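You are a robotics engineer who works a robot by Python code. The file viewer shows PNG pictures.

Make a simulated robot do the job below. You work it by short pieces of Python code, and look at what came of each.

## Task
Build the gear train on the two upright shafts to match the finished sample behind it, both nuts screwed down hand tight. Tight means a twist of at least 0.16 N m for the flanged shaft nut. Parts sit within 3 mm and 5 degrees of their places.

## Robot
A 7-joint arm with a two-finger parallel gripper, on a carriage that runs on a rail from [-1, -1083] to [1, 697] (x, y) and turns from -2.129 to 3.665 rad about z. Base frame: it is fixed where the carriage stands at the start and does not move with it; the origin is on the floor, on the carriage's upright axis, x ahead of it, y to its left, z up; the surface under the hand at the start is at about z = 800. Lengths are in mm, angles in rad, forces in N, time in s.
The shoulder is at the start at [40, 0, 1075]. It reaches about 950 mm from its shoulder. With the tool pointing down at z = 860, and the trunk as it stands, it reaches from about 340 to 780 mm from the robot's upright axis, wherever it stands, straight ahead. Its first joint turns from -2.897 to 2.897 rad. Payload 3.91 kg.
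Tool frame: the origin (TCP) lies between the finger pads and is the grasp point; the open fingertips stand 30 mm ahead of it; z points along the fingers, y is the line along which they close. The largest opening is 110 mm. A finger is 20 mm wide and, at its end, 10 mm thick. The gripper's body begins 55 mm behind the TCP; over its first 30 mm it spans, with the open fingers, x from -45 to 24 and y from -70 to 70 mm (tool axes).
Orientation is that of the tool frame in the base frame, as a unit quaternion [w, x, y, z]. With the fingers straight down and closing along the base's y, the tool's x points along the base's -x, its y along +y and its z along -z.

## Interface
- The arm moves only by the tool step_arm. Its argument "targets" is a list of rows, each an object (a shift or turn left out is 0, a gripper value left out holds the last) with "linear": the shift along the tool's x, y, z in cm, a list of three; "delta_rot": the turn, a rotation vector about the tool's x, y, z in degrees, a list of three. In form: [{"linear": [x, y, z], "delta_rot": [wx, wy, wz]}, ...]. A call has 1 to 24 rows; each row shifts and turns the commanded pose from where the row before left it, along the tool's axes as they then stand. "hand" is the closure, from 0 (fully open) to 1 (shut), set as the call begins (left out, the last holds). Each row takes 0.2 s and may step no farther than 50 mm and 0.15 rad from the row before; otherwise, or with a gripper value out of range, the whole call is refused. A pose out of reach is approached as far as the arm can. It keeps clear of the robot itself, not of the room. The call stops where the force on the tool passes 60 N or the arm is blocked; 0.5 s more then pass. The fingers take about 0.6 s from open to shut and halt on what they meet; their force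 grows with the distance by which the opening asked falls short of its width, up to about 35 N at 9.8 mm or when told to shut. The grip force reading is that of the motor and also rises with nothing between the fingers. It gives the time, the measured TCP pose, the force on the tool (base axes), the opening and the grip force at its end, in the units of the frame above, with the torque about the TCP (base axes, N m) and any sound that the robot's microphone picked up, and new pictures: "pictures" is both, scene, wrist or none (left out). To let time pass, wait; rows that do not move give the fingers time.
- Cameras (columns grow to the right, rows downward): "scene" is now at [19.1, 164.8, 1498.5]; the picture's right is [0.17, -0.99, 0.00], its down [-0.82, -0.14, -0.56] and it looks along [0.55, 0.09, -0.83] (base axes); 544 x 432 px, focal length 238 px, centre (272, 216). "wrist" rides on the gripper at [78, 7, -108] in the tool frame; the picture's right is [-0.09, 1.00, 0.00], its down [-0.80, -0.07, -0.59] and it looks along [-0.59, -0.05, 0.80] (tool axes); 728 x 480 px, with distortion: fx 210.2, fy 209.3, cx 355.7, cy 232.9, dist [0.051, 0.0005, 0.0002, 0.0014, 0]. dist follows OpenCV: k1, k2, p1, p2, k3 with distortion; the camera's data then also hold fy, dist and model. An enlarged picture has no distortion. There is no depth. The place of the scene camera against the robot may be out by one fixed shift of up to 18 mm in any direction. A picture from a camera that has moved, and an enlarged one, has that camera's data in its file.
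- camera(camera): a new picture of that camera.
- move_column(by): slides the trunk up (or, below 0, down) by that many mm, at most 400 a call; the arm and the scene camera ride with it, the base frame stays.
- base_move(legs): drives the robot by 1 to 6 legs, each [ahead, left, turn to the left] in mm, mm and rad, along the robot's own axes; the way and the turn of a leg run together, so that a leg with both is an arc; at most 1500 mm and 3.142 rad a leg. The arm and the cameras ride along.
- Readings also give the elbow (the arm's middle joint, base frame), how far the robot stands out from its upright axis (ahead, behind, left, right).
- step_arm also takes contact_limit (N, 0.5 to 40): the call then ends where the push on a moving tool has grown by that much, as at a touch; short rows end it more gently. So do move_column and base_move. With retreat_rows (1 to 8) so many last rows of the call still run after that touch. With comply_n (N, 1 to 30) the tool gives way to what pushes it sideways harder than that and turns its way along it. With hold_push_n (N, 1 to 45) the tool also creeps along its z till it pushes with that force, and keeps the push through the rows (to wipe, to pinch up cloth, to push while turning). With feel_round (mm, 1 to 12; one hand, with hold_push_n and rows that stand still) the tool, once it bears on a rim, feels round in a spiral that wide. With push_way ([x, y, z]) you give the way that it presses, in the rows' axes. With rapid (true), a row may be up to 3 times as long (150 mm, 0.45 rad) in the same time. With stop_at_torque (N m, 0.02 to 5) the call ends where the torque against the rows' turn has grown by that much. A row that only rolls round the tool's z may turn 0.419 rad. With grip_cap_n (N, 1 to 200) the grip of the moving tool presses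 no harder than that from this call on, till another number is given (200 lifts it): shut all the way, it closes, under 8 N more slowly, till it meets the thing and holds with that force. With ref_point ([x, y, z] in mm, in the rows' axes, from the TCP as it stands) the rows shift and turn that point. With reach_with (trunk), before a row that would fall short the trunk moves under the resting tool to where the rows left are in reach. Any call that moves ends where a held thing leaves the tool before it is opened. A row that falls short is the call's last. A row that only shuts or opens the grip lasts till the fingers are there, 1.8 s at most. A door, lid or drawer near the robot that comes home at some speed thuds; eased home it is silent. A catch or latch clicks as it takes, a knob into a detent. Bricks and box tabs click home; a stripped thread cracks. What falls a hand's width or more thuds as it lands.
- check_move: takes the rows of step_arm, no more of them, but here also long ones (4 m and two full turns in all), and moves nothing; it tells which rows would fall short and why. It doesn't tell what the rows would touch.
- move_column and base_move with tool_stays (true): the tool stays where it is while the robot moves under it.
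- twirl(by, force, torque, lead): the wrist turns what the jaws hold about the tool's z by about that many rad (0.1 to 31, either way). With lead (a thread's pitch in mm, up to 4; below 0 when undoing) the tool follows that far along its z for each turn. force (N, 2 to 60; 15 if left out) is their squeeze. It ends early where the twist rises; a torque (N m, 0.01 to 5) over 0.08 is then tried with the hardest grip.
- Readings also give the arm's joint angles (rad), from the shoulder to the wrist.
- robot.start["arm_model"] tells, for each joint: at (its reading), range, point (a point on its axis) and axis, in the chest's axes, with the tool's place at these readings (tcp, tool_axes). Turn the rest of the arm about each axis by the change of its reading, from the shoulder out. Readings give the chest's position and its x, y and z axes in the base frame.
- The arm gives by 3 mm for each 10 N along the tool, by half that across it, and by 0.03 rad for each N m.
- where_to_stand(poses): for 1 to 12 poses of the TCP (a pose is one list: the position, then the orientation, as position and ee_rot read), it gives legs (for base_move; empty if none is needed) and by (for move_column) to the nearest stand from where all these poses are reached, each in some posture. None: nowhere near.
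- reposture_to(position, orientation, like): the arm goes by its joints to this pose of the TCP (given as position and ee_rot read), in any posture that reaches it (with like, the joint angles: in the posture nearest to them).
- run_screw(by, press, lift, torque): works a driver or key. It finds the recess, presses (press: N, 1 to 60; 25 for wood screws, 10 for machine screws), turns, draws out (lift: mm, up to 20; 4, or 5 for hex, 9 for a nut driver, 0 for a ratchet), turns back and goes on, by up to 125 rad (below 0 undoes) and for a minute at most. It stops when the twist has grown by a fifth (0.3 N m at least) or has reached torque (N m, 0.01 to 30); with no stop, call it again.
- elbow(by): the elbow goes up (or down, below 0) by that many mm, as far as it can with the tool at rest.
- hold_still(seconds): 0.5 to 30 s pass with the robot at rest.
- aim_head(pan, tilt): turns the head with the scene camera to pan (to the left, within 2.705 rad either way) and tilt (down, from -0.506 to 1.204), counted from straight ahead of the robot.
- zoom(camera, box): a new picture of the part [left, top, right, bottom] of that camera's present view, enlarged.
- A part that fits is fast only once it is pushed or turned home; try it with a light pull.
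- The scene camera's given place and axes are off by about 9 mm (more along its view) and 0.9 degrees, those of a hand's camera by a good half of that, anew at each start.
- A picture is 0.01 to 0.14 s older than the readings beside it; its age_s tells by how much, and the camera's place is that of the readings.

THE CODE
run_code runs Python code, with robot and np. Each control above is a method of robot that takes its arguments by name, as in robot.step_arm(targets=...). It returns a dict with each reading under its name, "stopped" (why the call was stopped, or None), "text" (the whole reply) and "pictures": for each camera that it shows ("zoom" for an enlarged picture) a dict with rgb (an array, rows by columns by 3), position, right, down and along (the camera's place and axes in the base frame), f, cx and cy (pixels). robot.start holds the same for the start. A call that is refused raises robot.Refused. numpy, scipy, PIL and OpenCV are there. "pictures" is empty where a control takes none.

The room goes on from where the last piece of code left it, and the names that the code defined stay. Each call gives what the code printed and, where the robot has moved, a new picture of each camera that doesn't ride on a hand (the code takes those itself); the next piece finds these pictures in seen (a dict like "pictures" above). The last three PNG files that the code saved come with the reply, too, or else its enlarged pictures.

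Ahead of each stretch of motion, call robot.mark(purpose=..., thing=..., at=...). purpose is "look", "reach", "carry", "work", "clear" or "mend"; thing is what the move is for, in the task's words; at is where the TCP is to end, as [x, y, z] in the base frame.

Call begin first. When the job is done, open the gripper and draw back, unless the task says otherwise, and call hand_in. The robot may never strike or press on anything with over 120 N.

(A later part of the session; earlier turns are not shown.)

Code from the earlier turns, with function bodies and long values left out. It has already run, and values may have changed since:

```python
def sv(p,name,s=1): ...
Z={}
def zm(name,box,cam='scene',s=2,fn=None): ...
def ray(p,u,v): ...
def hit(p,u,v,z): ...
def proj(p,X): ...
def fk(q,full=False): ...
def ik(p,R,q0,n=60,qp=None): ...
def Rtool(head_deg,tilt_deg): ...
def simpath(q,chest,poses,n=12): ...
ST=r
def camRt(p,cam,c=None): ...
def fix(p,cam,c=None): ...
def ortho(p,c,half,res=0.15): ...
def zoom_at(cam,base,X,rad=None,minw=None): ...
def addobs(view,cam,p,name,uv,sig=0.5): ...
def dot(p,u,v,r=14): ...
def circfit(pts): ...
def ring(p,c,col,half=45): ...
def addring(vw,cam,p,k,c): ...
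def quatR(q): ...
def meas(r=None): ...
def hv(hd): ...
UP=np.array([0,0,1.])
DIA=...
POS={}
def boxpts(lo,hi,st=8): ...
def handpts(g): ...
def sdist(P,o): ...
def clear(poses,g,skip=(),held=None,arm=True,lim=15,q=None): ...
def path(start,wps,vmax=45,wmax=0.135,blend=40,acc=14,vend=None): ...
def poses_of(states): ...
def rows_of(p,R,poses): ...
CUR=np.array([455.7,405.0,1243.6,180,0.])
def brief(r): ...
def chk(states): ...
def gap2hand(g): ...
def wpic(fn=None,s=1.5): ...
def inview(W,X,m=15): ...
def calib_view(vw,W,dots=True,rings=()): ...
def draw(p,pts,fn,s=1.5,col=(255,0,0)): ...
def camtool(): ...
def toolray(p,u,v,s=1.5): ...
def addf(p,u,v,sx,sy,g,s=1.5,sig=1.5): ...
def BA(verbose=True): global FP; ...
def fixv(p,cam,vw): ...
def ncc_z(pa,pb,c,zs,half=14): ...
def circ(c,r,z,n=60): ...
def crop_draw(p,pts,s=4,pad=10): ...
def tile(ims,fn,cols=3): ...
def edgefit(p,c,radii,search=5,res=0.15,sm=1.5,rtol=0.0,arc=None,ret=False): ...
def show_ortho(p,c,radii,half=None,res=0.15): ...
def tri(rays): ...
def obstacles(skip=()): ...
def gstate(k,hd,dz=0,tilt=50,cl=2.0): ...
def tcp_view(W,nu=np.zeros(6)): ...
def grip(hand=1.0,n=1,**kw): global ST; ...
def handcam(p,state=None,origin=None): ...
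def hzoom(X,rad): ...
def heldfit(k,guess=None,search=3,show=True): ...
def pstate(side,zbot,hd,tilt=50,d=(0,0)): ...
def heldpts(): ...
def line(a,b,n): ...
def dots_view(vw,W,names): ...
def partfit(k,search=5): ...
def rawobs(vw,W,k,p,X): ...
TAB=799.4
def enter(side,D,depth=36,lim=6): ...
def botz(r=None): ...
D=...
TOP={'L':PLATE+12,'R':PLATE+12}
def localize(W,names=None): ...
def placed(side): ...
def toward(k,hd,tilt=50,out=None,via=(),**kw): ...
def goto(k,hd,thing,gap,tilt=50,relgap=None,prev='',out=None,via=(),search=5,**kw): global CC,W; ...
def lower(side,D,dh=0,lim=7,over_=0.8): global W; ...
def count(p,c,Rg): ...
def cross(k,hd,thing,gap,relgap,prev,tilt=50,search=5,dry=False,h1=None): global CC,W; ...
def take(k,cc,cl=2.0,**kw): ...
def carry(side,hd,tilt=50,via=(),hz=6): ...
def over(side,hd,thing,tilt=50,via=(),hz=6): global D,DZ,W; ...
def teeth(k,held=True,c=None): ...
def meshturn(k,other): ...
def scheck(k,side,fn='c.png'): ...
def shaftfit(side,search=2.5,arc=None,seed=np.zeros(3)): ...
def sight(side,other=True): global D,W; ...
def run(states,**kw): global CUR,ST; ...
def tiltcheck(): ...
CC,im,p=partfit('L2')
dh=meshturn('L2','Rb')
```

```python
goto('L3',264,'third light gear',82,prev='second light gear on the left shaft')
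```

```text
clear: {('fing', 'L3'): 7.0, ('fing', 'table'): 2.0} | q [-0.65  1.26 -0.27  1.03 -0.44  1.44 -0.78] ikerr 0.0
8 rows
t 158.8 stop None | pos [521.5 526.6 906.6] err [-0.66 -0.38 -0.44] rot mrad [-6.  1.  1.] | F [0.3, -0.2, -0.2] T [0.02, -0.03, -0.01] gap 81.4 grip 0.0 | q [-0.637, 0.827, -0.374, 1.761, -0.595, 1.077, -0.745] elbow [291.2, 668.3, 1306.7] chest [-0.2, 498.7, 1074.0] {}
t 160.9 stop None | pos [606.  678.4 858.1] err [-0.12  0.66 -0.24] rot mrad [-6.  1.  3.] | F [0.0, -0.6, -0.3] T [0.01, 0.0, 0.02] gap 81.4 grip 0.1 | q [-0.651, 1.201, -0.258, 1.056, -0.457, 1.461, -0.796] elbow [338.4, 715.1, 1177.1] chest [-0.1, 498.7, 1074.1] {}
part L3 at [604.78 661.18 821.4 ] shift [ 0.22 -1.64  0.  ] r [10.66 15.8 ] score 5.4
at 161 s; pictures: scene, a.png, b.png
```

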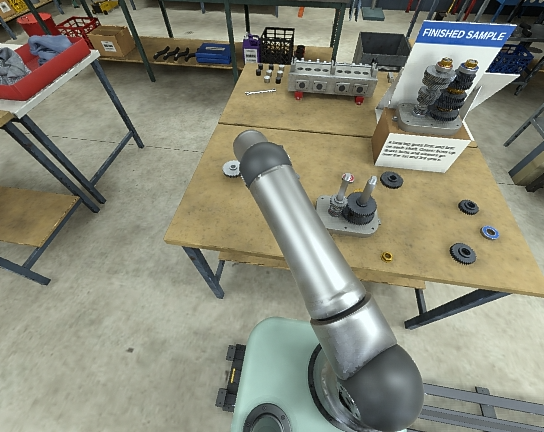

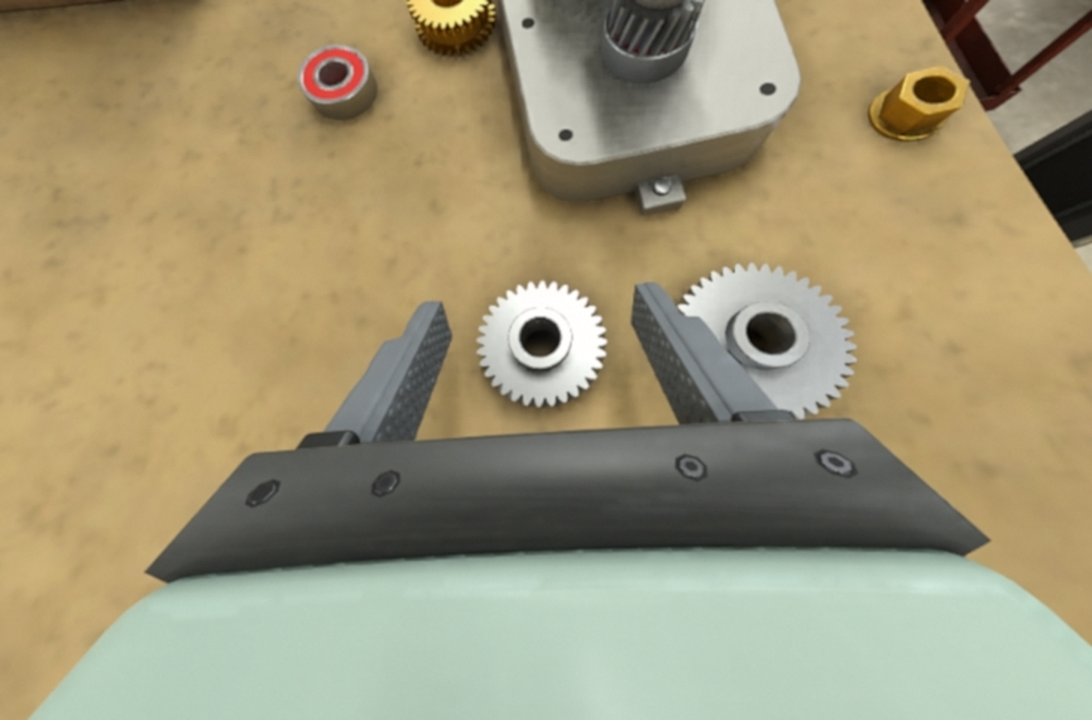

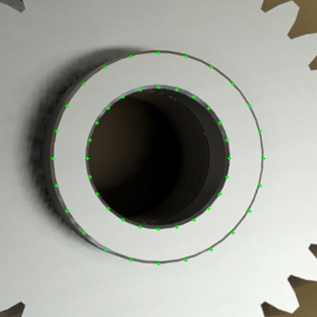

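```python
im0=take('L3',CC)
assert 58<ST['finger_gap']<69
over('L',270,'third light gear onto the left shaft')
```

```text
clear: {('fing', 'L3'): 6.7, ('fing', 'table'): 2.0} | q [-0.64  1.25 -0.25  1.03 -0.45  1.44 -0.78] ikerr 0.0
t 162.3 stop None | pos [605.9 675.7 826.8] err [-0.44 -0.4  -1.54] rot mrad [-6.  2.  4.] | F [0.1, 0.2, -0.1] T [0.03, -0.01, 0.03] gap 81.4 grip 0.0 | q [-0.644, 1.253, -0.253, 1.035, -0.456, 1.435, -0.777] elbow [343.6, 716.8, 1158.1] chest [-0.2, 498.6, 1074.1] {}
t 163.2 stop None | pos [605.8 675.7 826.6] err [-0.54 -0.4  -1.74] rot mrad [-6.  1.  3.] | F [0.9, -0.5, -0.4] T [0.03, 0.01, -0.02] gap 62.3 grip 35.1 | q [-0.644, 1.253, -0.251, 1.035, -0.456, 1.435, -0.777] elbow [345.2, 716.3, 1160.2] chest [-0.2, 498.7, 1074.1] {}
held L3 rel [ -1.68 -13.99  -6.07] shift [-0.11  0.93  0.  ] r [10.67 15.68] score 5.4
clear: {('fing', 'table'): 12.2, ('held', 'table'): 11.1, ('held', 'shL'): 14.0} | q [-0.65  0.55 -0.37  1.78 -0.68  1.24 -0.91] ikerr 0.0
13 rows
t 166.1 stop None | pos [ 521.6  526.3 1042.9] err [ 0.54 -0.07  0.32] rot mrad [-2.  4. -2.] | F [0.0, -0.7, -4.2] T [0.07, 0.01, -0.03] gap 62.3 grip 35.0 | q [-0.654, 0.548, -0.379, 1.778, -0.672, 1.243, -0.92] elbow [225.6, 627.5, 1379.8] chest [-0.2, 498.6, 1074.1] {}
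held L3 rel [ -0.08 -13.93  -6.07] shift [0.13 0.16 0.  ] r [10.76 15.46] score 5.7
shaft R off [-0.8  0.3  0. ] score 5.36
shaft L off [-0.79 -0.15  0.  ] score 3.16
tool off by two tops [0.77 0.4  0.93] resid 0.0
teeth L3 32 phase -5.3
at 166 s; pictures: scene, a.png, b.png
```

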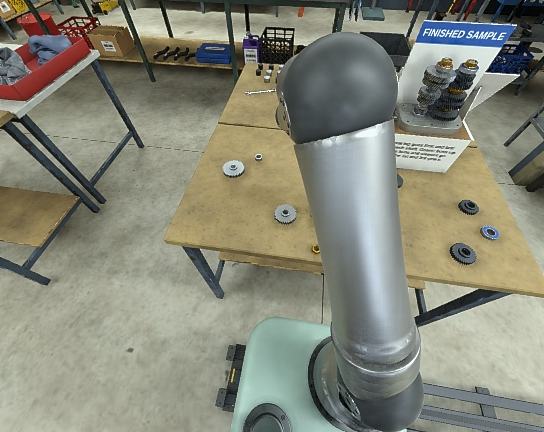

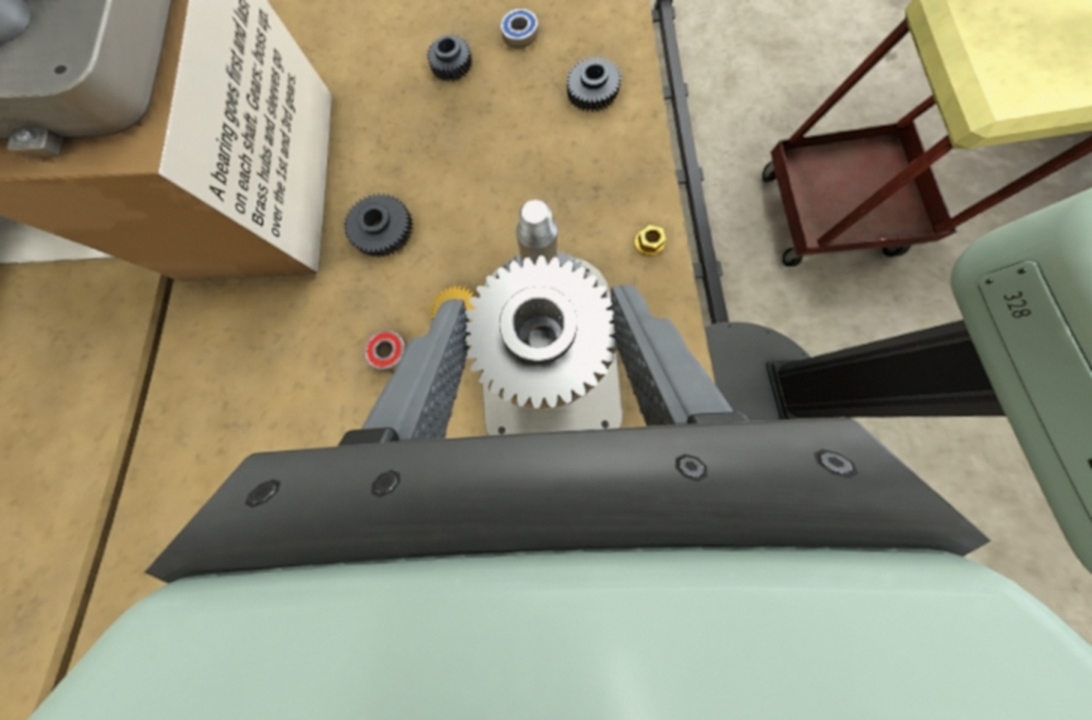

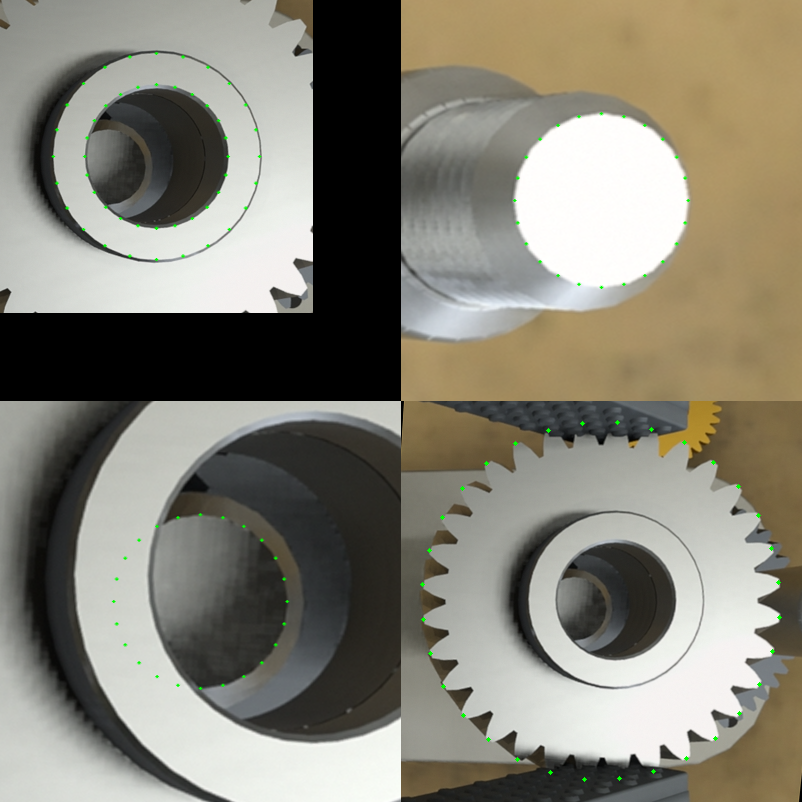

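```python
r=lower('L',D,lim=8,over_=0.5)
assert abs(botz()-TOP['L'])<2.5
placed('L')
for hd in (335,345):
    s=toward('S2',hd); ss=np.vstack([s[3:],line(s[-1],gstate('S2',hd),3)]); print(hd,len(s)); clear(poses_of(ss),48,lim=20); chk(ss)
```

```text
clear: {('fing', 'L2'): 9.0} | q [-0.64  0.75 -0.36  1.82 -0.67  1.05 -0.77] ikerr 0.0
t 171.5 stop None | pos [520.1 525.5 930.1] err [-0.46 -0.64  1.26] rot mrad [-2.  2.  1.] | F [0.3, -0.7, -2.0] T [0.0, -0.01, -0.02] gap 62.3 grip 34.7 | q [-0.649, 0.752, -0.372, 1.817, -0.661, 1.052, -0.775] elbow [276.1, 661.9, 1326.6] chest [0.1, 499.8, 1073.1] {}
holes 2 tool off [0.75 1.7  1.45] resid 0.74
bottom by reading 902.1 by holes 902.2 seat 901.3
335 14
clear: {('fing', 'S2'): 9.0, ('fing', 'table'): 2.0, ('body', 'L5'): 7.8} | q [-0.66  1.34 -0.13  0.8  -0.96  0.79 -1.41] ikerr 0.0
every row is in reach
345 15
clear: {('fing', 'S2'): 9.0, ('fing', 'table'): 2.0, ('body', 'L5'): 7.8} | q [-0.66  1.26 -0.16  0.99 -1.09  0.58 -1.37] ikerr 0.0
every row is in reach
at 172 s; pictures: scene, a.png
```

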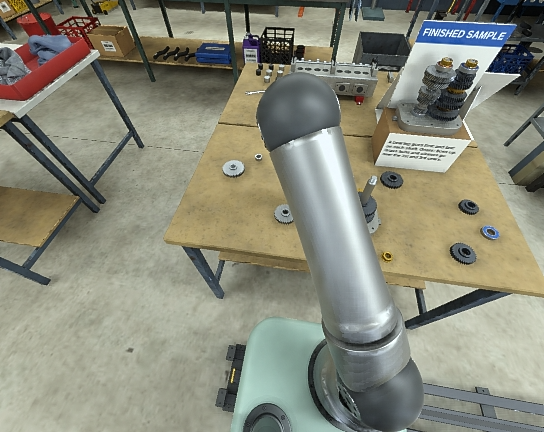

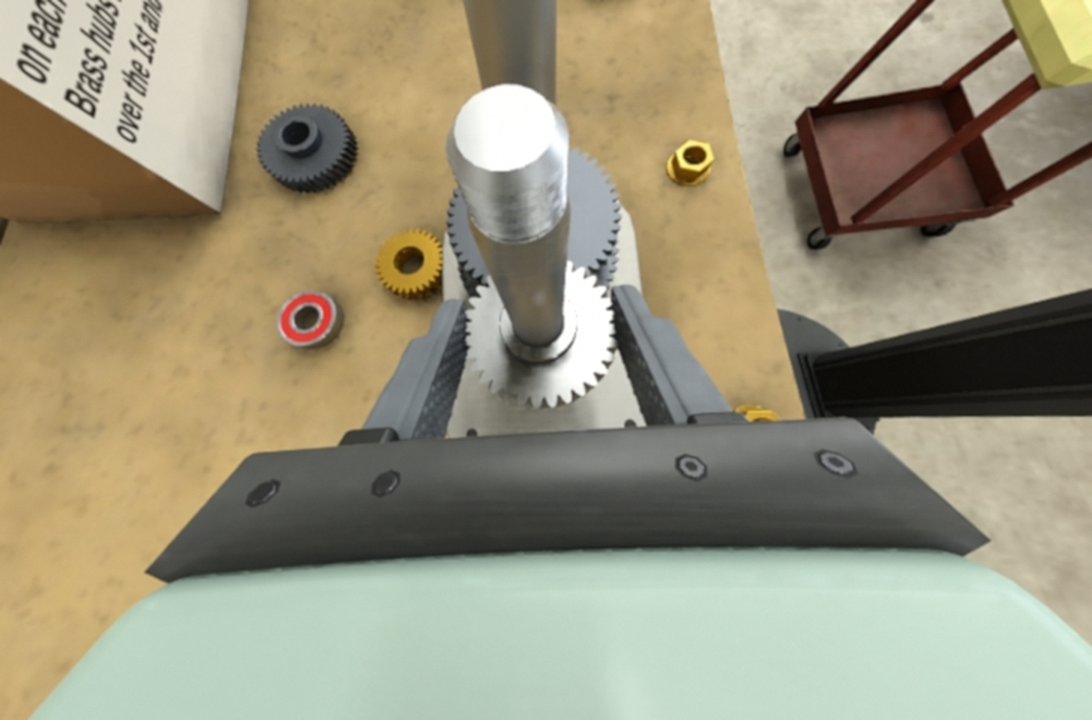

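```python
goto('S2',338,'second sleeve',48,relgap=78,prev='third light gear on the left shaft')
scheck('L3','L');
```

```text
clear: {('fing', 'L3'): 4.7, ('fing', 'table'): 2.0, ('body', 'L5'): 7.8} | q [-0.66  1.31 -0.14  0.87 -1.    0.72 -1.4 ] ikerr 0.0
14 rows
t 172.1 stop None | pos [519.9 525.6 928.9] err [-0.66 -0.54  0.06] rot mrad [-3.  3.  0.] | F [-0.3, -0.7, 0.1] T [0.02, -0.02, 0.0] gap 78.3 grip 0.1 | q [-0.649, 0.756, -0.372, 1.817, -0.661, 1.051, -0.773] elbow [276.5, 658.3, 1326.0] chest [-0.1, 499.9, 1073.0] {}
t 173.4 stop None | pos [557.6 613.3 957.6] err [-1.32 -0.46  0.38] rot mrad [-0.  3.  1.] | F [-0.3, 0.0, 0.4] T [0.05, -0.01, 0.02] gap 78.3 grip 0.1 | q [-0.723, 0.759, -0.305, 1.667, -0.707, 1.124, -0.873] elbow [264.3, 683.8, 1322.6] chest [-0.2, 499.7, 1073.1] {}
t 175.9 stop None | pos [756.4 833.5 856. ] err [-1.09 -0.87 -2.34] rot mrad [-5.  1.  4.] | F [0.5, -0.5, -0.1] T [0.01, -0.01, 0.0] gap 48.5 grip 0.1 | q [-0.654, 1.257, -0.119, 0.902, -1.005, 0.742, -1.428] elbow [339.3, 722.9, 1152.9] chest [0.0, 499.8, 1073.0] {}
part S2 at [773.89 828.84 815.4 ] shift [2.49 0.08 0.  ] r [10.27 15.01] score 3.8
at 176 s; pictures: scene, a.png, b.png, c.png
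```

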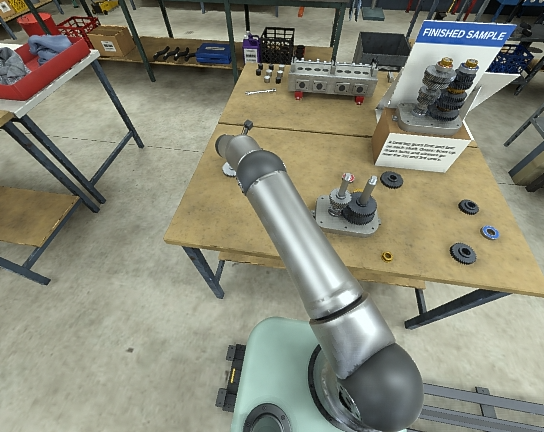

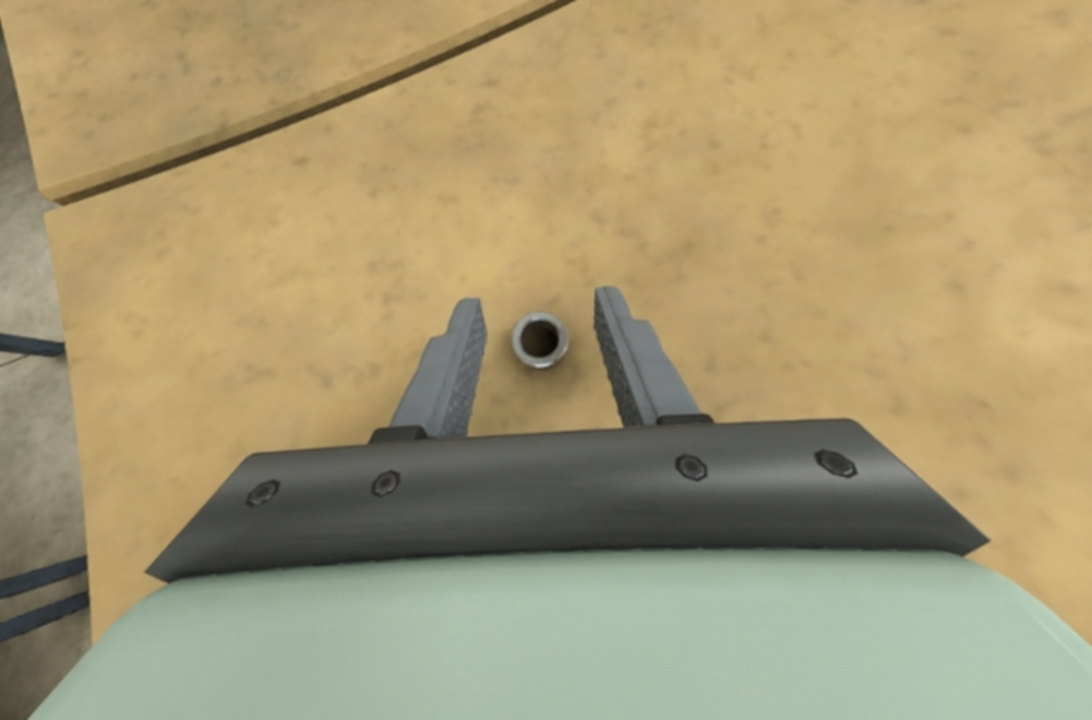

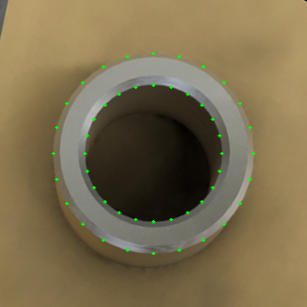

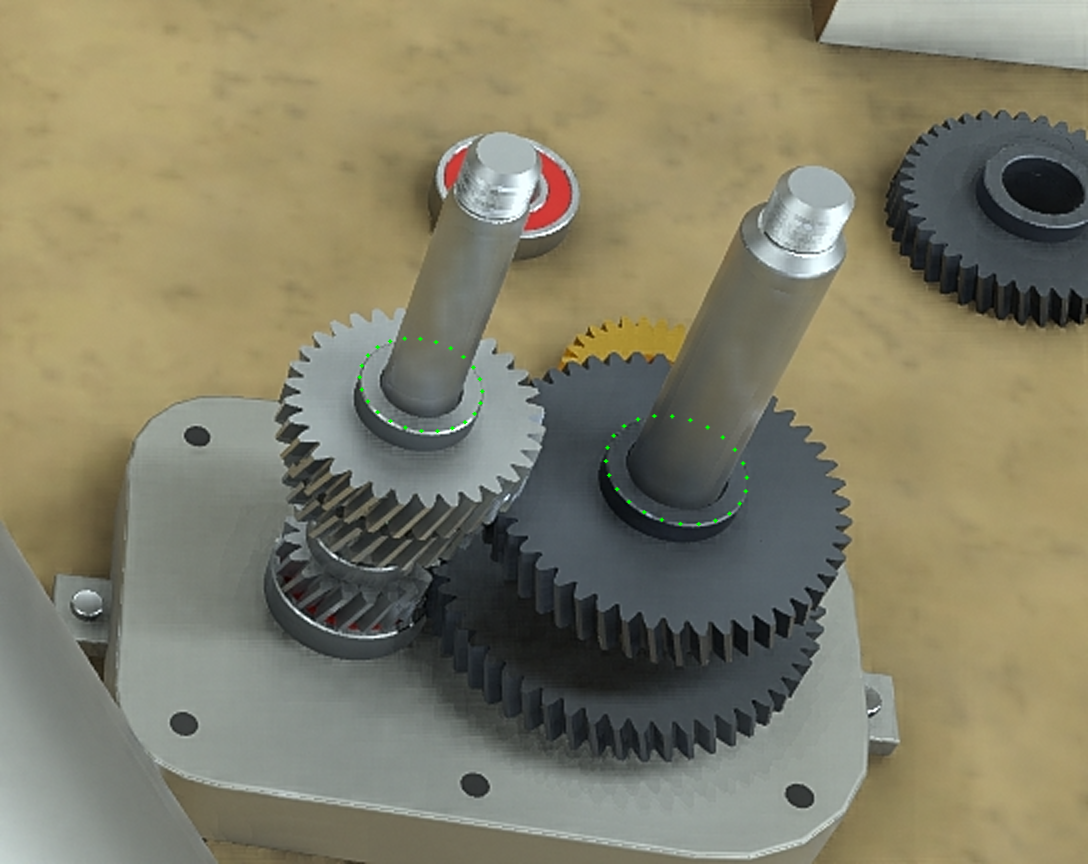

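```python
im0=take('S2',CC-0.5*hv(338),cl=3.3)
assert 27<ST['finger_gap']<31
over('L',270,'second sleeve onto the left shaft')
```

```text
clear: {('fing', 'table'): 3.3} | q [-0.65  1.32 -0.12  0.85 -1.01  0.73 -1.41] ikerr 0.0
t 177.0 stop None | pos [757.8 833.6 828.1] err [-1.72 -1.04 -1.54] rot mrad [-3. -1.  5.] | F [0.0, 0.4, -0.1] T [0.03, -0.03, -0.02] gap 48.5 grip 0.1 | q [-0.654, 1.318, -0.127, 0.862, -1.011, 0.728, -1.403] elbow [343.4, 723.9, 1136.2] chest [0.0, 499.8, 1073.0] {}
t 177.6 stop None | pos [757.8 833.6 828.1] err [-1.72 -1.04 -1.54] rot mrad [-3. -1.  5.] | F [0.0, 0.8, -0.7] T [-0.01, 0.01, 0.01] gap 28.5 grip 35.3 | q [-0.654, 1.318, -0.127, 0.862, -1.011, 0.728, -1.403] elbow [343.4, 723.9, 1136.2] chest [0.0, 499.9, 1073.0] {}
held S2 rel [ 14.25  -5.82 -13.47] shift [ 0.34 -0.2   0.  ] r [10.27 14.96] score 3.4
clear: {('fing', 'table'): 14.3, ('held', 'table'): 11.8, ('fing', 'shL'): 9.5, ('held', 'shL'): 6.0} | q [-0.63  0.54 -0.34  1.78 -0.69  1.26 -0.91] ikerr 0.0
16 rows
t 181.2 stop None | pos [ 520.9  526.9 1043.8] err [-0.02 -0.78 -0.18] rot mrad [-2.  2.  7.] | F [0.7, -0.7, -0.7] T [-0.02, 0.02, 0.0] gap 28.5 grip 35.4 | q [-0.644, 0.539, -0.36, 1.78, -0.682, 1.25, -0.916] elbow [228.3, 622.9, 1380.6] chest [0.1, 499.8, 1072.6] {}
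held S2 rel [ -0.1  -15.17 -13.47] shift [-0.04  0.23  0.  ] r [10.26 14.59] score 3.4
shaft R off [-0.02 -0.33  0.  ] score 5.06
shaft L off [ 0.36 -0.25  0.  ] score 2.81
tool off by two tops [-0.17  0.2  -0.18] resid 0.19
at 181 s; pictures: scene, a.png, b.png
```

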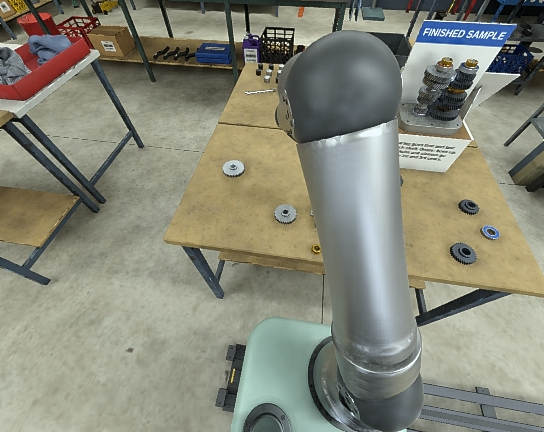

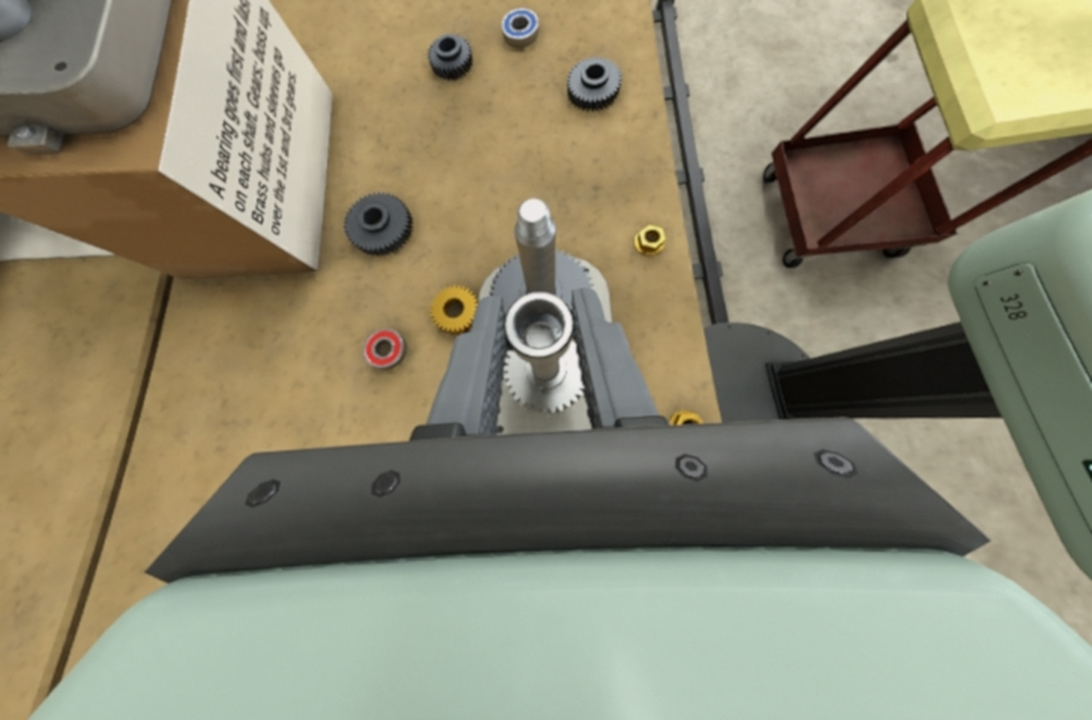

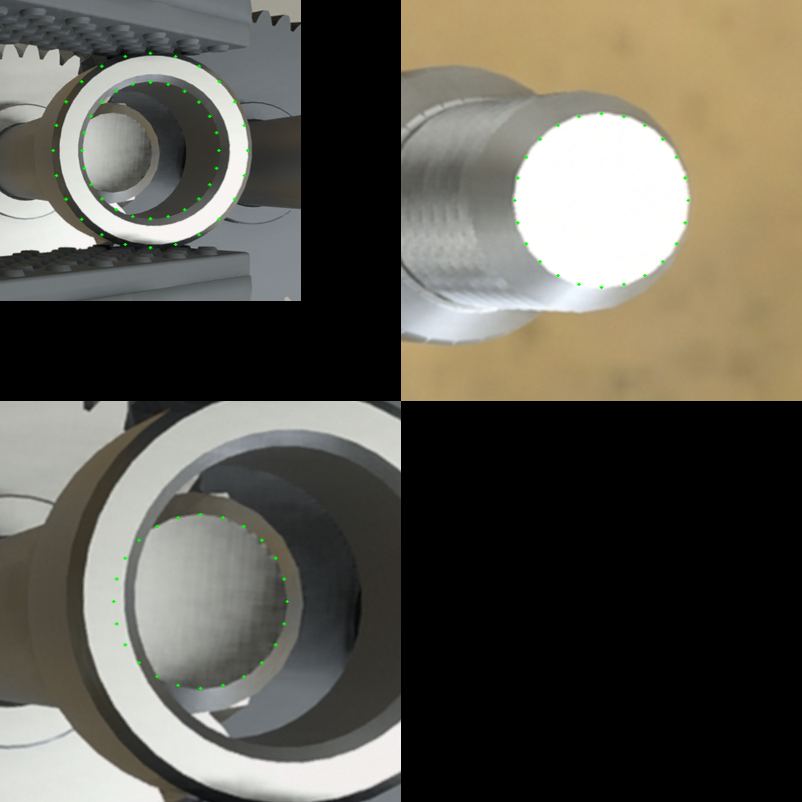

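```python
r=lower('L',D+[0,0.55],lim=8,over_=0.5)
assert abs(botz()-TOP['L'])<2.5
placed('L')
DIA['R3']=84
for hd in (45,60): cross('R3',hd,'',100,44,'',dry=True,h1=200)
```

```text
clear: {('fing', 'shL'): 9.8, ('fing', 'L3'): 2.0} | q [-0.63  0.7  -0.35  1.81 -0.68  1.1  -0.79] ikerr 0.0
t 185.7 stop None | pos [520.2 526.8 954. ] err [-0.98 -0.84  1.76] rot mrad [-2.  2.  7.] | F [-0.2, -0.9, -0.7] T [0.0, 0.02, 0.01] gap 28.5 grip 35.4 | q [-0.627, 0.696, -0.339, 1.819, -0.686, 1.1, -0.789] elbow [267.3, 647.2, 1342.5] chest [0.0, 499.9, 1072.6] {}
holes 2 tool off [-0.65 -0.64 -0.37] resid 0.65
bottom by reading 924.6 by holes 922.4 seat 923.3
13 23 rows
clear: {('fing', 'L3'): 8.7, ('fing', 'S2'): 6.7} | q [-0.44  0.61 -0.37  1.35  0.13  1.52 -0.28] ikerr 0.0
clear: {('fing', 'R3'): 8.0, ('fing', 'table'): 2.0} | q [ 0.34  1.22 -0.38  1.14  1.47  1.14  0.99] ikerr 0.0
every row is in reach
13 22 rows
clear: {('fing', 'L3'): 8.7, ('fing', 'S2'): 6.7} | q [-0.44  0.61 -0.37  1.35  0.13  1.52 -0.28] ikerr 0.0
clear: {('fing', 'R3'): 8.0, ('fing', 'table'): 2.0} | q [ 0.4   1.36 -0.36  0.82  1.3   1.36  1.03] ikerr 0.0
every row is in reach
at 186 s; pictures: scene, a.png
```

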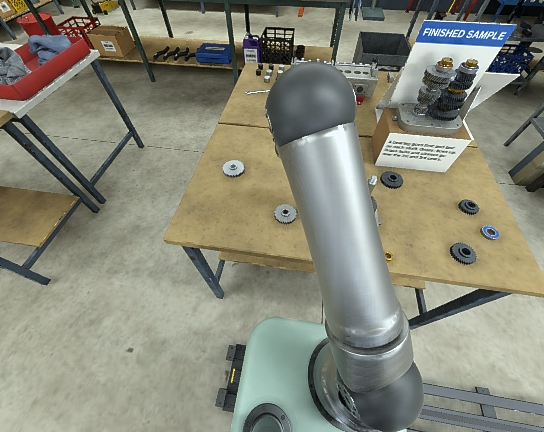

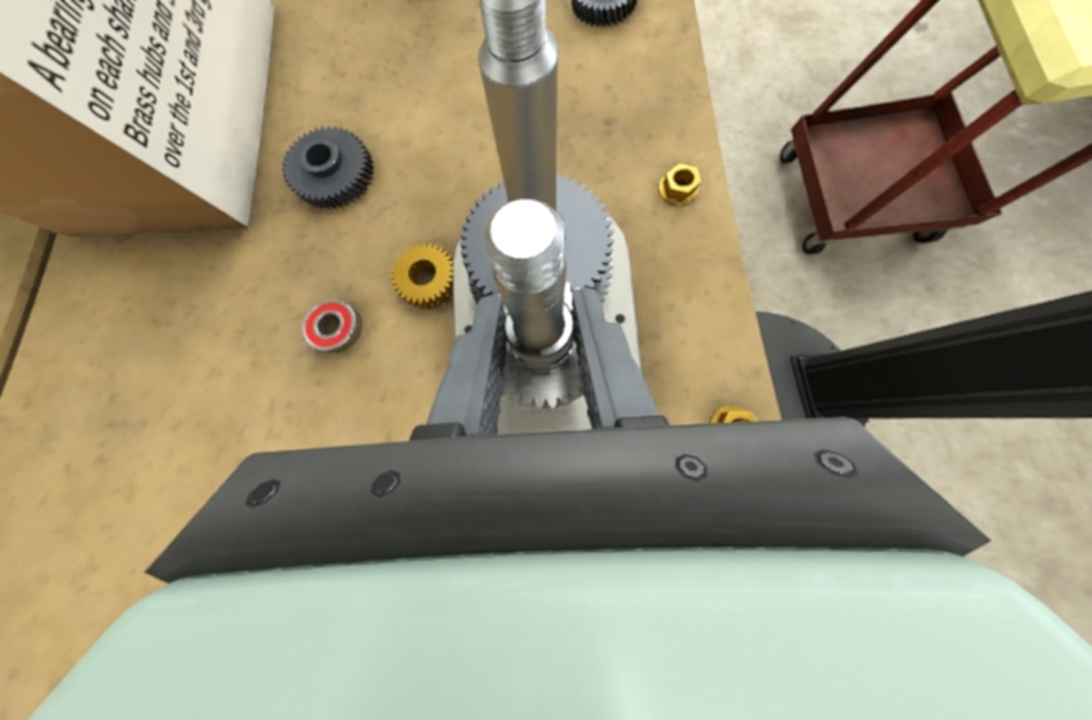

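```python
p=fixv(Z['right'],'scene','s0'); a,b=hit(p,66,13,TAB),hit(p,314,38,TAB); print(a,b)
assert min(a[0],b[0])>=800
cross('R3',52,'third dark gear',98,44,'second sleeve on the left shaft',h1=200)
```

```text
[807.93 344.36 799.4 ] [808.73  65.87 799.4 ]
13 23 rows
clear: {('fing', 'L3'): 8.7, ('fing', 'S2'): 6.7} | q [-0.44  0.61 -0.37  1.35  0.13  1.52 -0.28] ikerr 0.0
clear: {('fing', 'R3'): 7.0, ('fing', 'table'): 2.0} | q [ 0.37  1.28 -0.37  1.01  1.39  1.24  1.  ] ikerr 0.0
t 186.2 stop None | pos [520.4 526.8 954.1] err [-0.78 -0.84  1.86] rot mrad [-2.  3. -3.] | F [-0.1, 0.0, 1.2] T [-0.02, 0.0, 0.0] gap 43.8 grip 0.0 | q [-0.623, 0.7, -0.337, 1.812, -0.681, 1.107, -0.789] elbow [268.6, 648.1, 1341.8] chest [0.0, 499.9, 1072.6] {}
t 189.2 stop None | pos [ 559.8  594.4 1080.7] err [-0.2 -0.6  0.7] rot mrad [-4. -1. -2.] | F [0.3, 0.3, -0.1] T [-0.01, 0.01, 0.01] gap 43.8 grip 0.1 | q [-0.442, 0.611, -0.375, 1.354, 0.131, 1.518, -0.278] elbow [269.8, 593.1, 1367.1] chest [-0.7, 499.2, 1072.8] {}
t 194.2 stop None | pos [716.4 273.5 858.6] err [ 0.28 -2.68  0.26] rot mrad [-7.  1.  1.] | F [-0.4, 0.3, -0.2] T [0.0, -0.03, 0.0] gap 98.0 grip 0.0 | q [0.354, 1.229, -0.391, 1.033, 1.381, 1.257, 1.019] elbow [382.0, 357.7, 1170.4] chest [0.4, 500.0, 1075.1] {}
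part R3 at [726.21 289.13 821.4 ] shift [0.85 1.13 0.  ] r [12.92 18.3 ] score 3.2
at 194 s; pictures: scene, a.png, b.png
```

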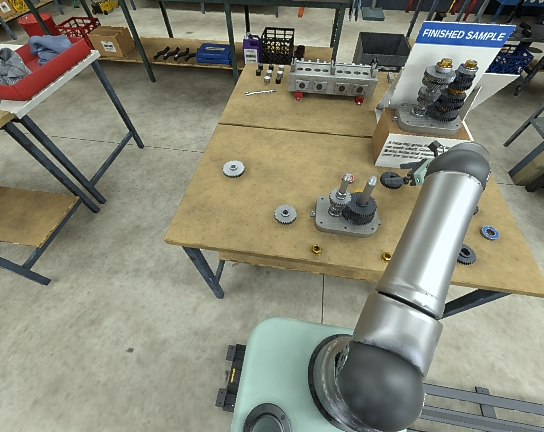

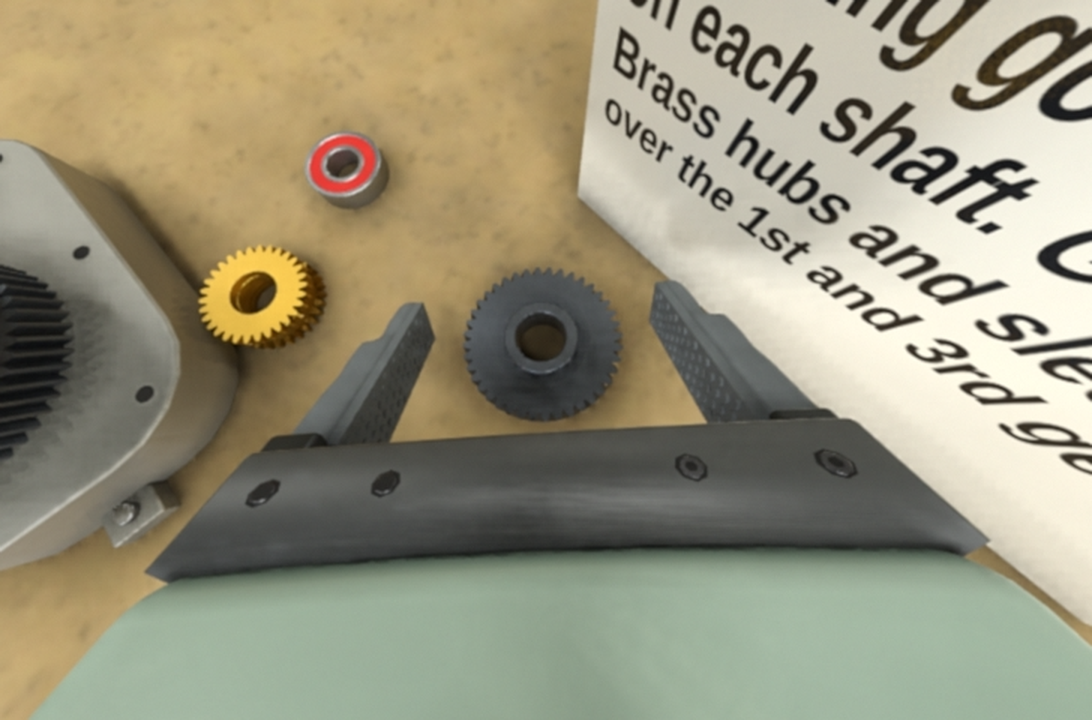

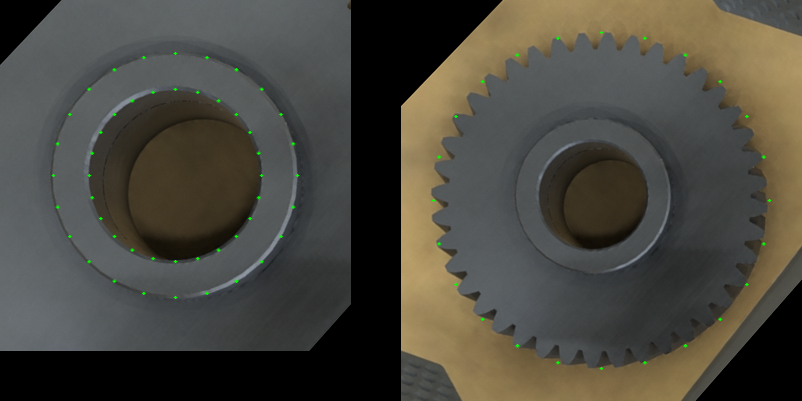

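```python
im0=take('R3',CC,cl=1.8)
assert 72<ST['finger_gap']<85
over('R',90,'third dark gear onto the right shaft',hz=7)
dh=meshturn('R3','L3')
```

```text
clear: {('fing', 'R3'): 7.0, ('fing', 'table'): 1.8} | q [ 0.36  1.28 -0.38  1.    1.4   1.24  1.  ] ikerr 0.0
t 195.6 stop None | pos [718.7 276.7 827.4] err [ 1.73 -0.61 -0.74] rot mrad [-5.  1.  5.] | F [-0.2, 0.4, 0.0] T [0.0, 0.02, -0.02] gap 98.0 grip 0.0 | q [0.363, 1.285, -0.372, 1.0, 1.388, 1.232, 1.0] elbow [385.4, 352.9, 1149.2] chest [0.3, 500.1, 1075.1] {}
t 196.9 stop None | pos [717.2 275.4 828.5] err [ 0.23 -1.91  0.36] rot mrad [-5.  2.  2.] | F [-1.1, 0.1, 0.8] T [-0.02, -0.02, 0.01] gap 78.2 grip 35.0 | q [0.365, 1.285, -0.372, 0.998, 1.388, 1.234, 1.004] elbow [385.4, 352.9, 1149.2] chest [0.5, 500.0, 1075.1] {}
held R3 rel [ 8.68 11.21 -6.92] shift [-0.55 -0.61  0.  ] r [12.98 18.29] score 2.8
clear: {('fing', 'table'): 8.7, ('held', 'table'): 6.7} | q [ 0.13  0.59 -0.44  1.71  0.94  1.55  0.65] ikerr 0.0
16 rows
t 200.5 stop None | pos [ 520.4  425.8 1045.8] err [-0.43 -0.29  1.15] rot mrad [-7. -3.  3.] | F [-0.4, -0.5, -4.8] T [-0.1, 0.02, 0.0] gap 78.2 grip 34.6 | q [0.131, 0.586, -0.422, 1.712, 0.932, 1.548, 0.66] elbow [276.8, 451.7, 1370.7] chest [-0.8, 499.7, 1074.9] {}
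held R3 rel [-0.17 14.5  -6.92] shift [-0.11  0.32  0.  ] r [13.29 18.27] score 2.8
shaft L off [-0.5  -0.37  0.  ] score 3.62
shaft R off [-0.56 -0.38  0.  ] score 2.06
tool off by two tops [ 0.53  0.38 -0.02] resid 0.03
teeth R3 39 phase -3.44
mesh turn 0.87
at 201 s; pictures: scene, a.png, b.png
```

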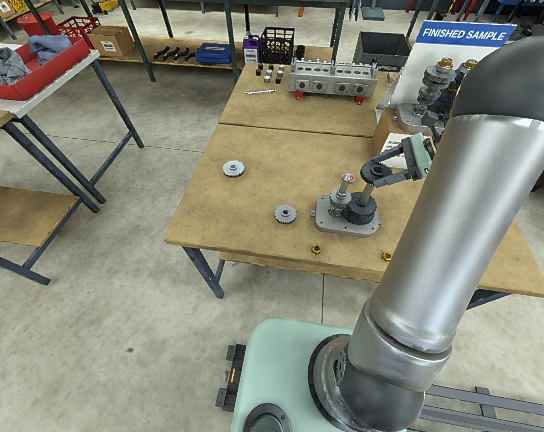

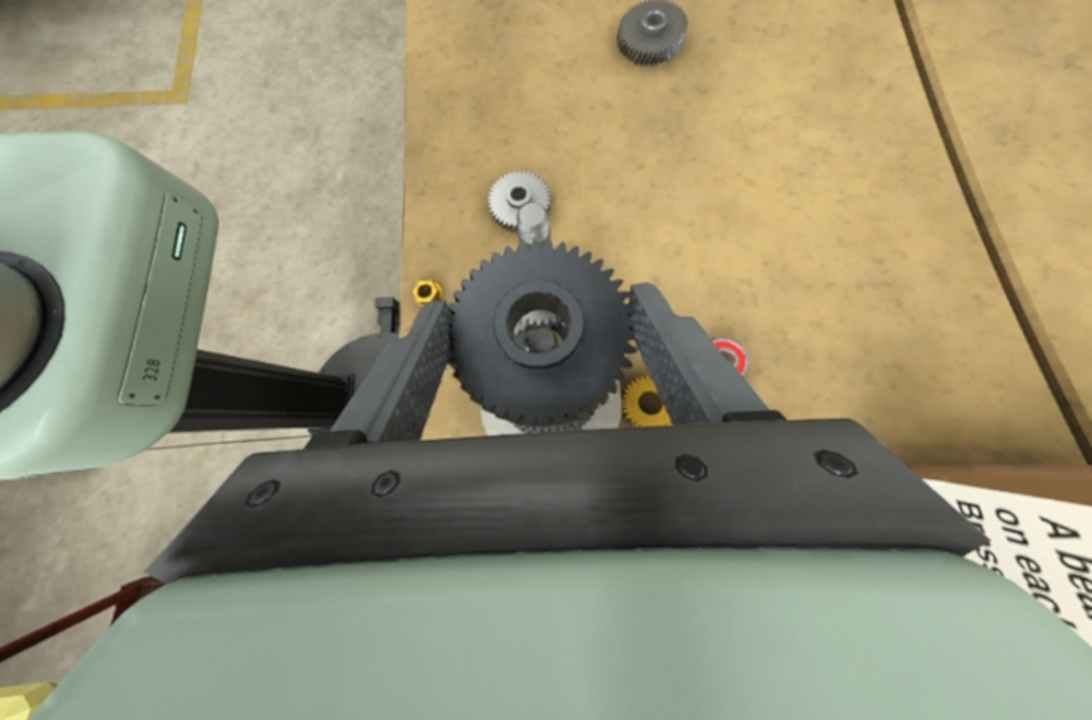

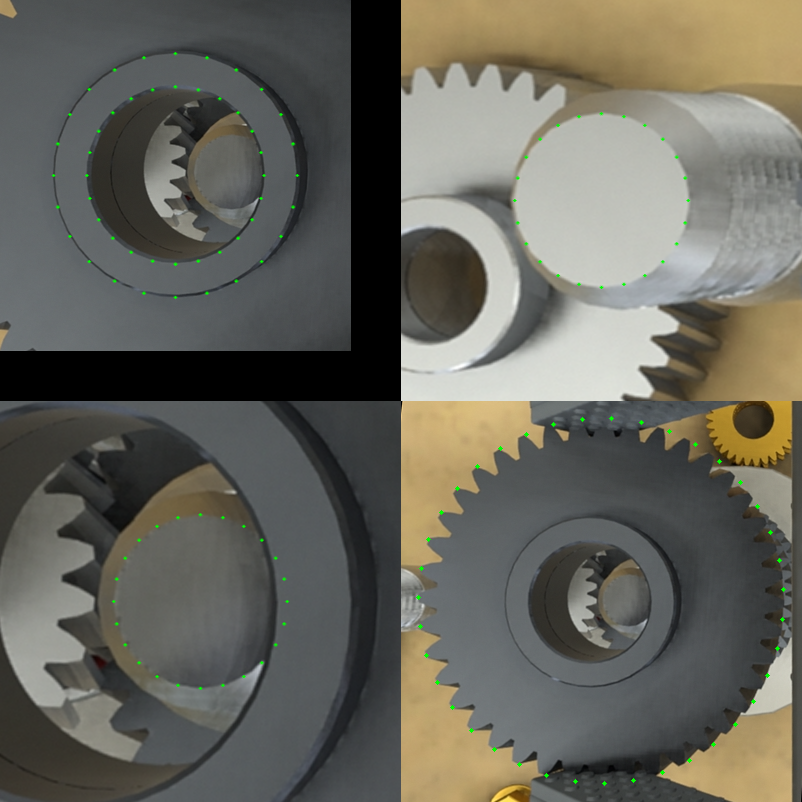

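```python
r=lower('R',D,dh=dh,lim=9,over_=0.4)
assert abs(botz()-TOP['R'])<2.5
placed('R')
def gstate(k,hd,dz=0,tilt=50,cl=2.0):
    t=np.radians(tilt); low=30*np.cos(t)+10*np.sin(t); ho=np.interp(tilt,[0,15,30,40,50],[0,4,7.5,11,15])
    return np.r_[POS[k]-ho*hv(hd)+UP*(low+cl+dz),hd,tilt]
for hd in (120,140,160,180):
    for tl in (20,30,40):
        s=toward('H2',hd,tl,via=[[610,345,985,(90+hd)/2,(50+tl)/2]]); ss=np.vstack([s[4:],line(s[-1],gstate('H2',hd,0,tl),3)]); print(hd,tl,len(s),end=' '); clear(poses_of(ss),70,lim=20)
```

```text
clear: {('fing', 'Rb'): 1.6} | q [ 0.17  0.79 -0.38  1.73  1.    1.42  0.47] ikerr 0.0
t 206.0 stop None | pos [522.4 426.3 931.8] err [1.51 0.7  2.01] rot mrad [ 4. -2.  3.] | F [-1.5, 4.5, -2.8] T [0.0, 0.0, 0.02] gap 78.2 grip 34.0 | q [0.162, 0.791, -0.384, 1.737, 1.002, 1.431, 0.471] elbow [329.3, 436.5, 1316.8] chest [-0.9, 500.0, 1074.8] {}
holes 2 tool off [-0.28  2.45 -1.56] resid 1.32
bottom by reading 902.9 by holes 899.3 seat 901.3
120 20 11 clear: {('fing', 'R3'): 16.4, ('fing', 'Rb'): 8.2, ('fing', 'Ra'): 5.4, ('fing', 'plate'): -11.0, ('fing', 'H2'): 6.0, ('fing', 'table'): 2.0, ('fore', 'shR'): 38.0} | q [-0.01  1.09 -0.43  1.25  0.68  1.22  0.43] ikerr 0.0
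120 30 10 clear: {('fing', 'R3'): 13.2, ('fing', 'Rb'): 6.8, ('fing', 'Ra'): 4.6, ('fing', 'plate'): -12.0, ('fing', 'H2'): 6.0, ('fing', 'table'): 2.0, ('fore', 'shR'): 38.0} | q [ 0.08  1.17 -0.39  1.1   0.71  1.42  0.44] ikerr 0.0
120 40 10 clear: {('fing', 'R3'): 12.5, ('fing', 'Rb'): 5.9, ('fing', 'Ra'): 6.0, ('fing', 'plate'): -11.8, ('fing', 'H2'): 6.0, ('fore', 'box'): 40.5, ('fore', 'shR'): 32.2, ('fing', 'table'): 2.0} | q [ 0.16  1.27 -0.35  0.92  0.75  1.62  0.46] ikerr 0.0
140 20 13 clear: {('fing', 'Ra'): 19.9, ('fing', 'plate'): -4.9, ('fing', 'H2'): 6.0, ('fing', 'table'): 2.0, ('fore', 'shR'): 37.1} | q [-0.01  1.12 -0.4   1.16  0.53  1.28  0.21] ikerr 0.0
140 30 12 clear: {('fing', 'Rb'): 19.0, ('fing', 'Ra'): 18.0, ('fing', 'plate'): -6.2, ('fing', 'H2'): 6.0, ('fore', 'box'): 29.8, ('fore', 'shR'): 28.7, ('fing', 'table'): 2.0} | q [ 0.07  1.23 -0.37  0.95  0.55  1.53  0.24] ikerr 0.0
140 40 12 clear: {('fing', 'Rb'): 18.3, ('fing', 'Ra'): 18.8, ('fore', 'box'): 2.5, ('fore', 'sample'): 22.5, ('fing', 'plate'): -6.0, ('wrist', 'sample'): 9.7, ('fore', 'shR'): 5.5, ('fing', 'H2'): 6.0, ('wrist', 'box'): 0.5, ('fing', 'table'): 2.0, ('fing', 'r1'): 19.2} | q [ 0.14  1.38 -0.33  0.67  0.57  1.79  0.3 ] ikerr 0.0
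160 20 15 clear: {('fing', 'plate'): 6.1, ('fing', 'H2'): 6.0, ('fing', 'table'): 2.0, ('fore', 'shR'): 37.0} | q [-0.02  1.14 -0.36  1.11  0.39  1.31 -0.03] ikerr 0.0
160 30 15 clear: {('fing', 'plate'): 4.5, ('fore', 'box'): 14.5, ('fore', 'sample'): 34.0, ('fing', 'H2'): 6.0, ('fore', 'shR'): 21.0, ('fing', 'table'): 2.0, ('wrist', 'box'): 19.4} | q [ 0.04  1.27 -0.34  0.86  0.38  1.59  0.01] ikerr 0.0
160 40 14 clear: {('fore', 'sample'): 1.3, ('wrist', 'sample'): -10.8, ('fore', 'shR'): -24.7, ('fore', 'box'): -20.8, ('fing', 'plate'): 4.7, ('wrist', 'box'): -13.6, ('fing', 'H2'): 6.0, ('fore', 'shL'): 27.9, ('fing', 'table'): 2.0, ('upper', 'shR'): 40.9} | q [ 0.12  1.49 -0.32  0.44  0.4   1.93  0.09] ikerr 0.0
180 20 18 clear: {('fing', 'Rb'): 14.3, ('fing', 'H2'): 6.0, ('fing', 'table'): 2.0, ('fore', 'shR'): 38.2} | q [-0.04  1.13 -0.32  1.11  0.25  1.29 -0.27] ikerr 0.0
180 30 17 clear: {('fore', 'sample'): 44.4, ('fing', 'R3'): 18.9, ('fing', 'Rb'): 12.4, ('fore', 'box'): 27.6, ('fing', 'H2'): 6.0, ('fore', 'shR'): 22.3, ('fing', 'plate'): 18.9, ('fing', 'table'): 2.0, ('fore', 'shL'): 36.5} | q [-0.01  1.27 -0.32  0.85  0.22  1.57 -0.24] ikerr 0.0
180 40 17 clear: {('fore', 'sample'): 21.3, ('wrist', 'sample'): 6.0, ('fing', 'R3'): 18.7, ('fing', 'Rb'): 12.6, ('fore', 'shR'): -29.1, ('fore', 'box'): 5.3, ('fore', 'shL'): 0.9, ('fing', 'H2'): 6.0, ('wrist', 'box'): 9.2, ('fing', 'plate'): 19.2, ('fing', 'table'): 2.0, ('upper', 'shR'): 38.8} | q [ 0.06  1.5  -0.27  0.41  0.16  1.94 -0.18] ikerr 0.039
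at 206 s; pictures: scene, a.png
```

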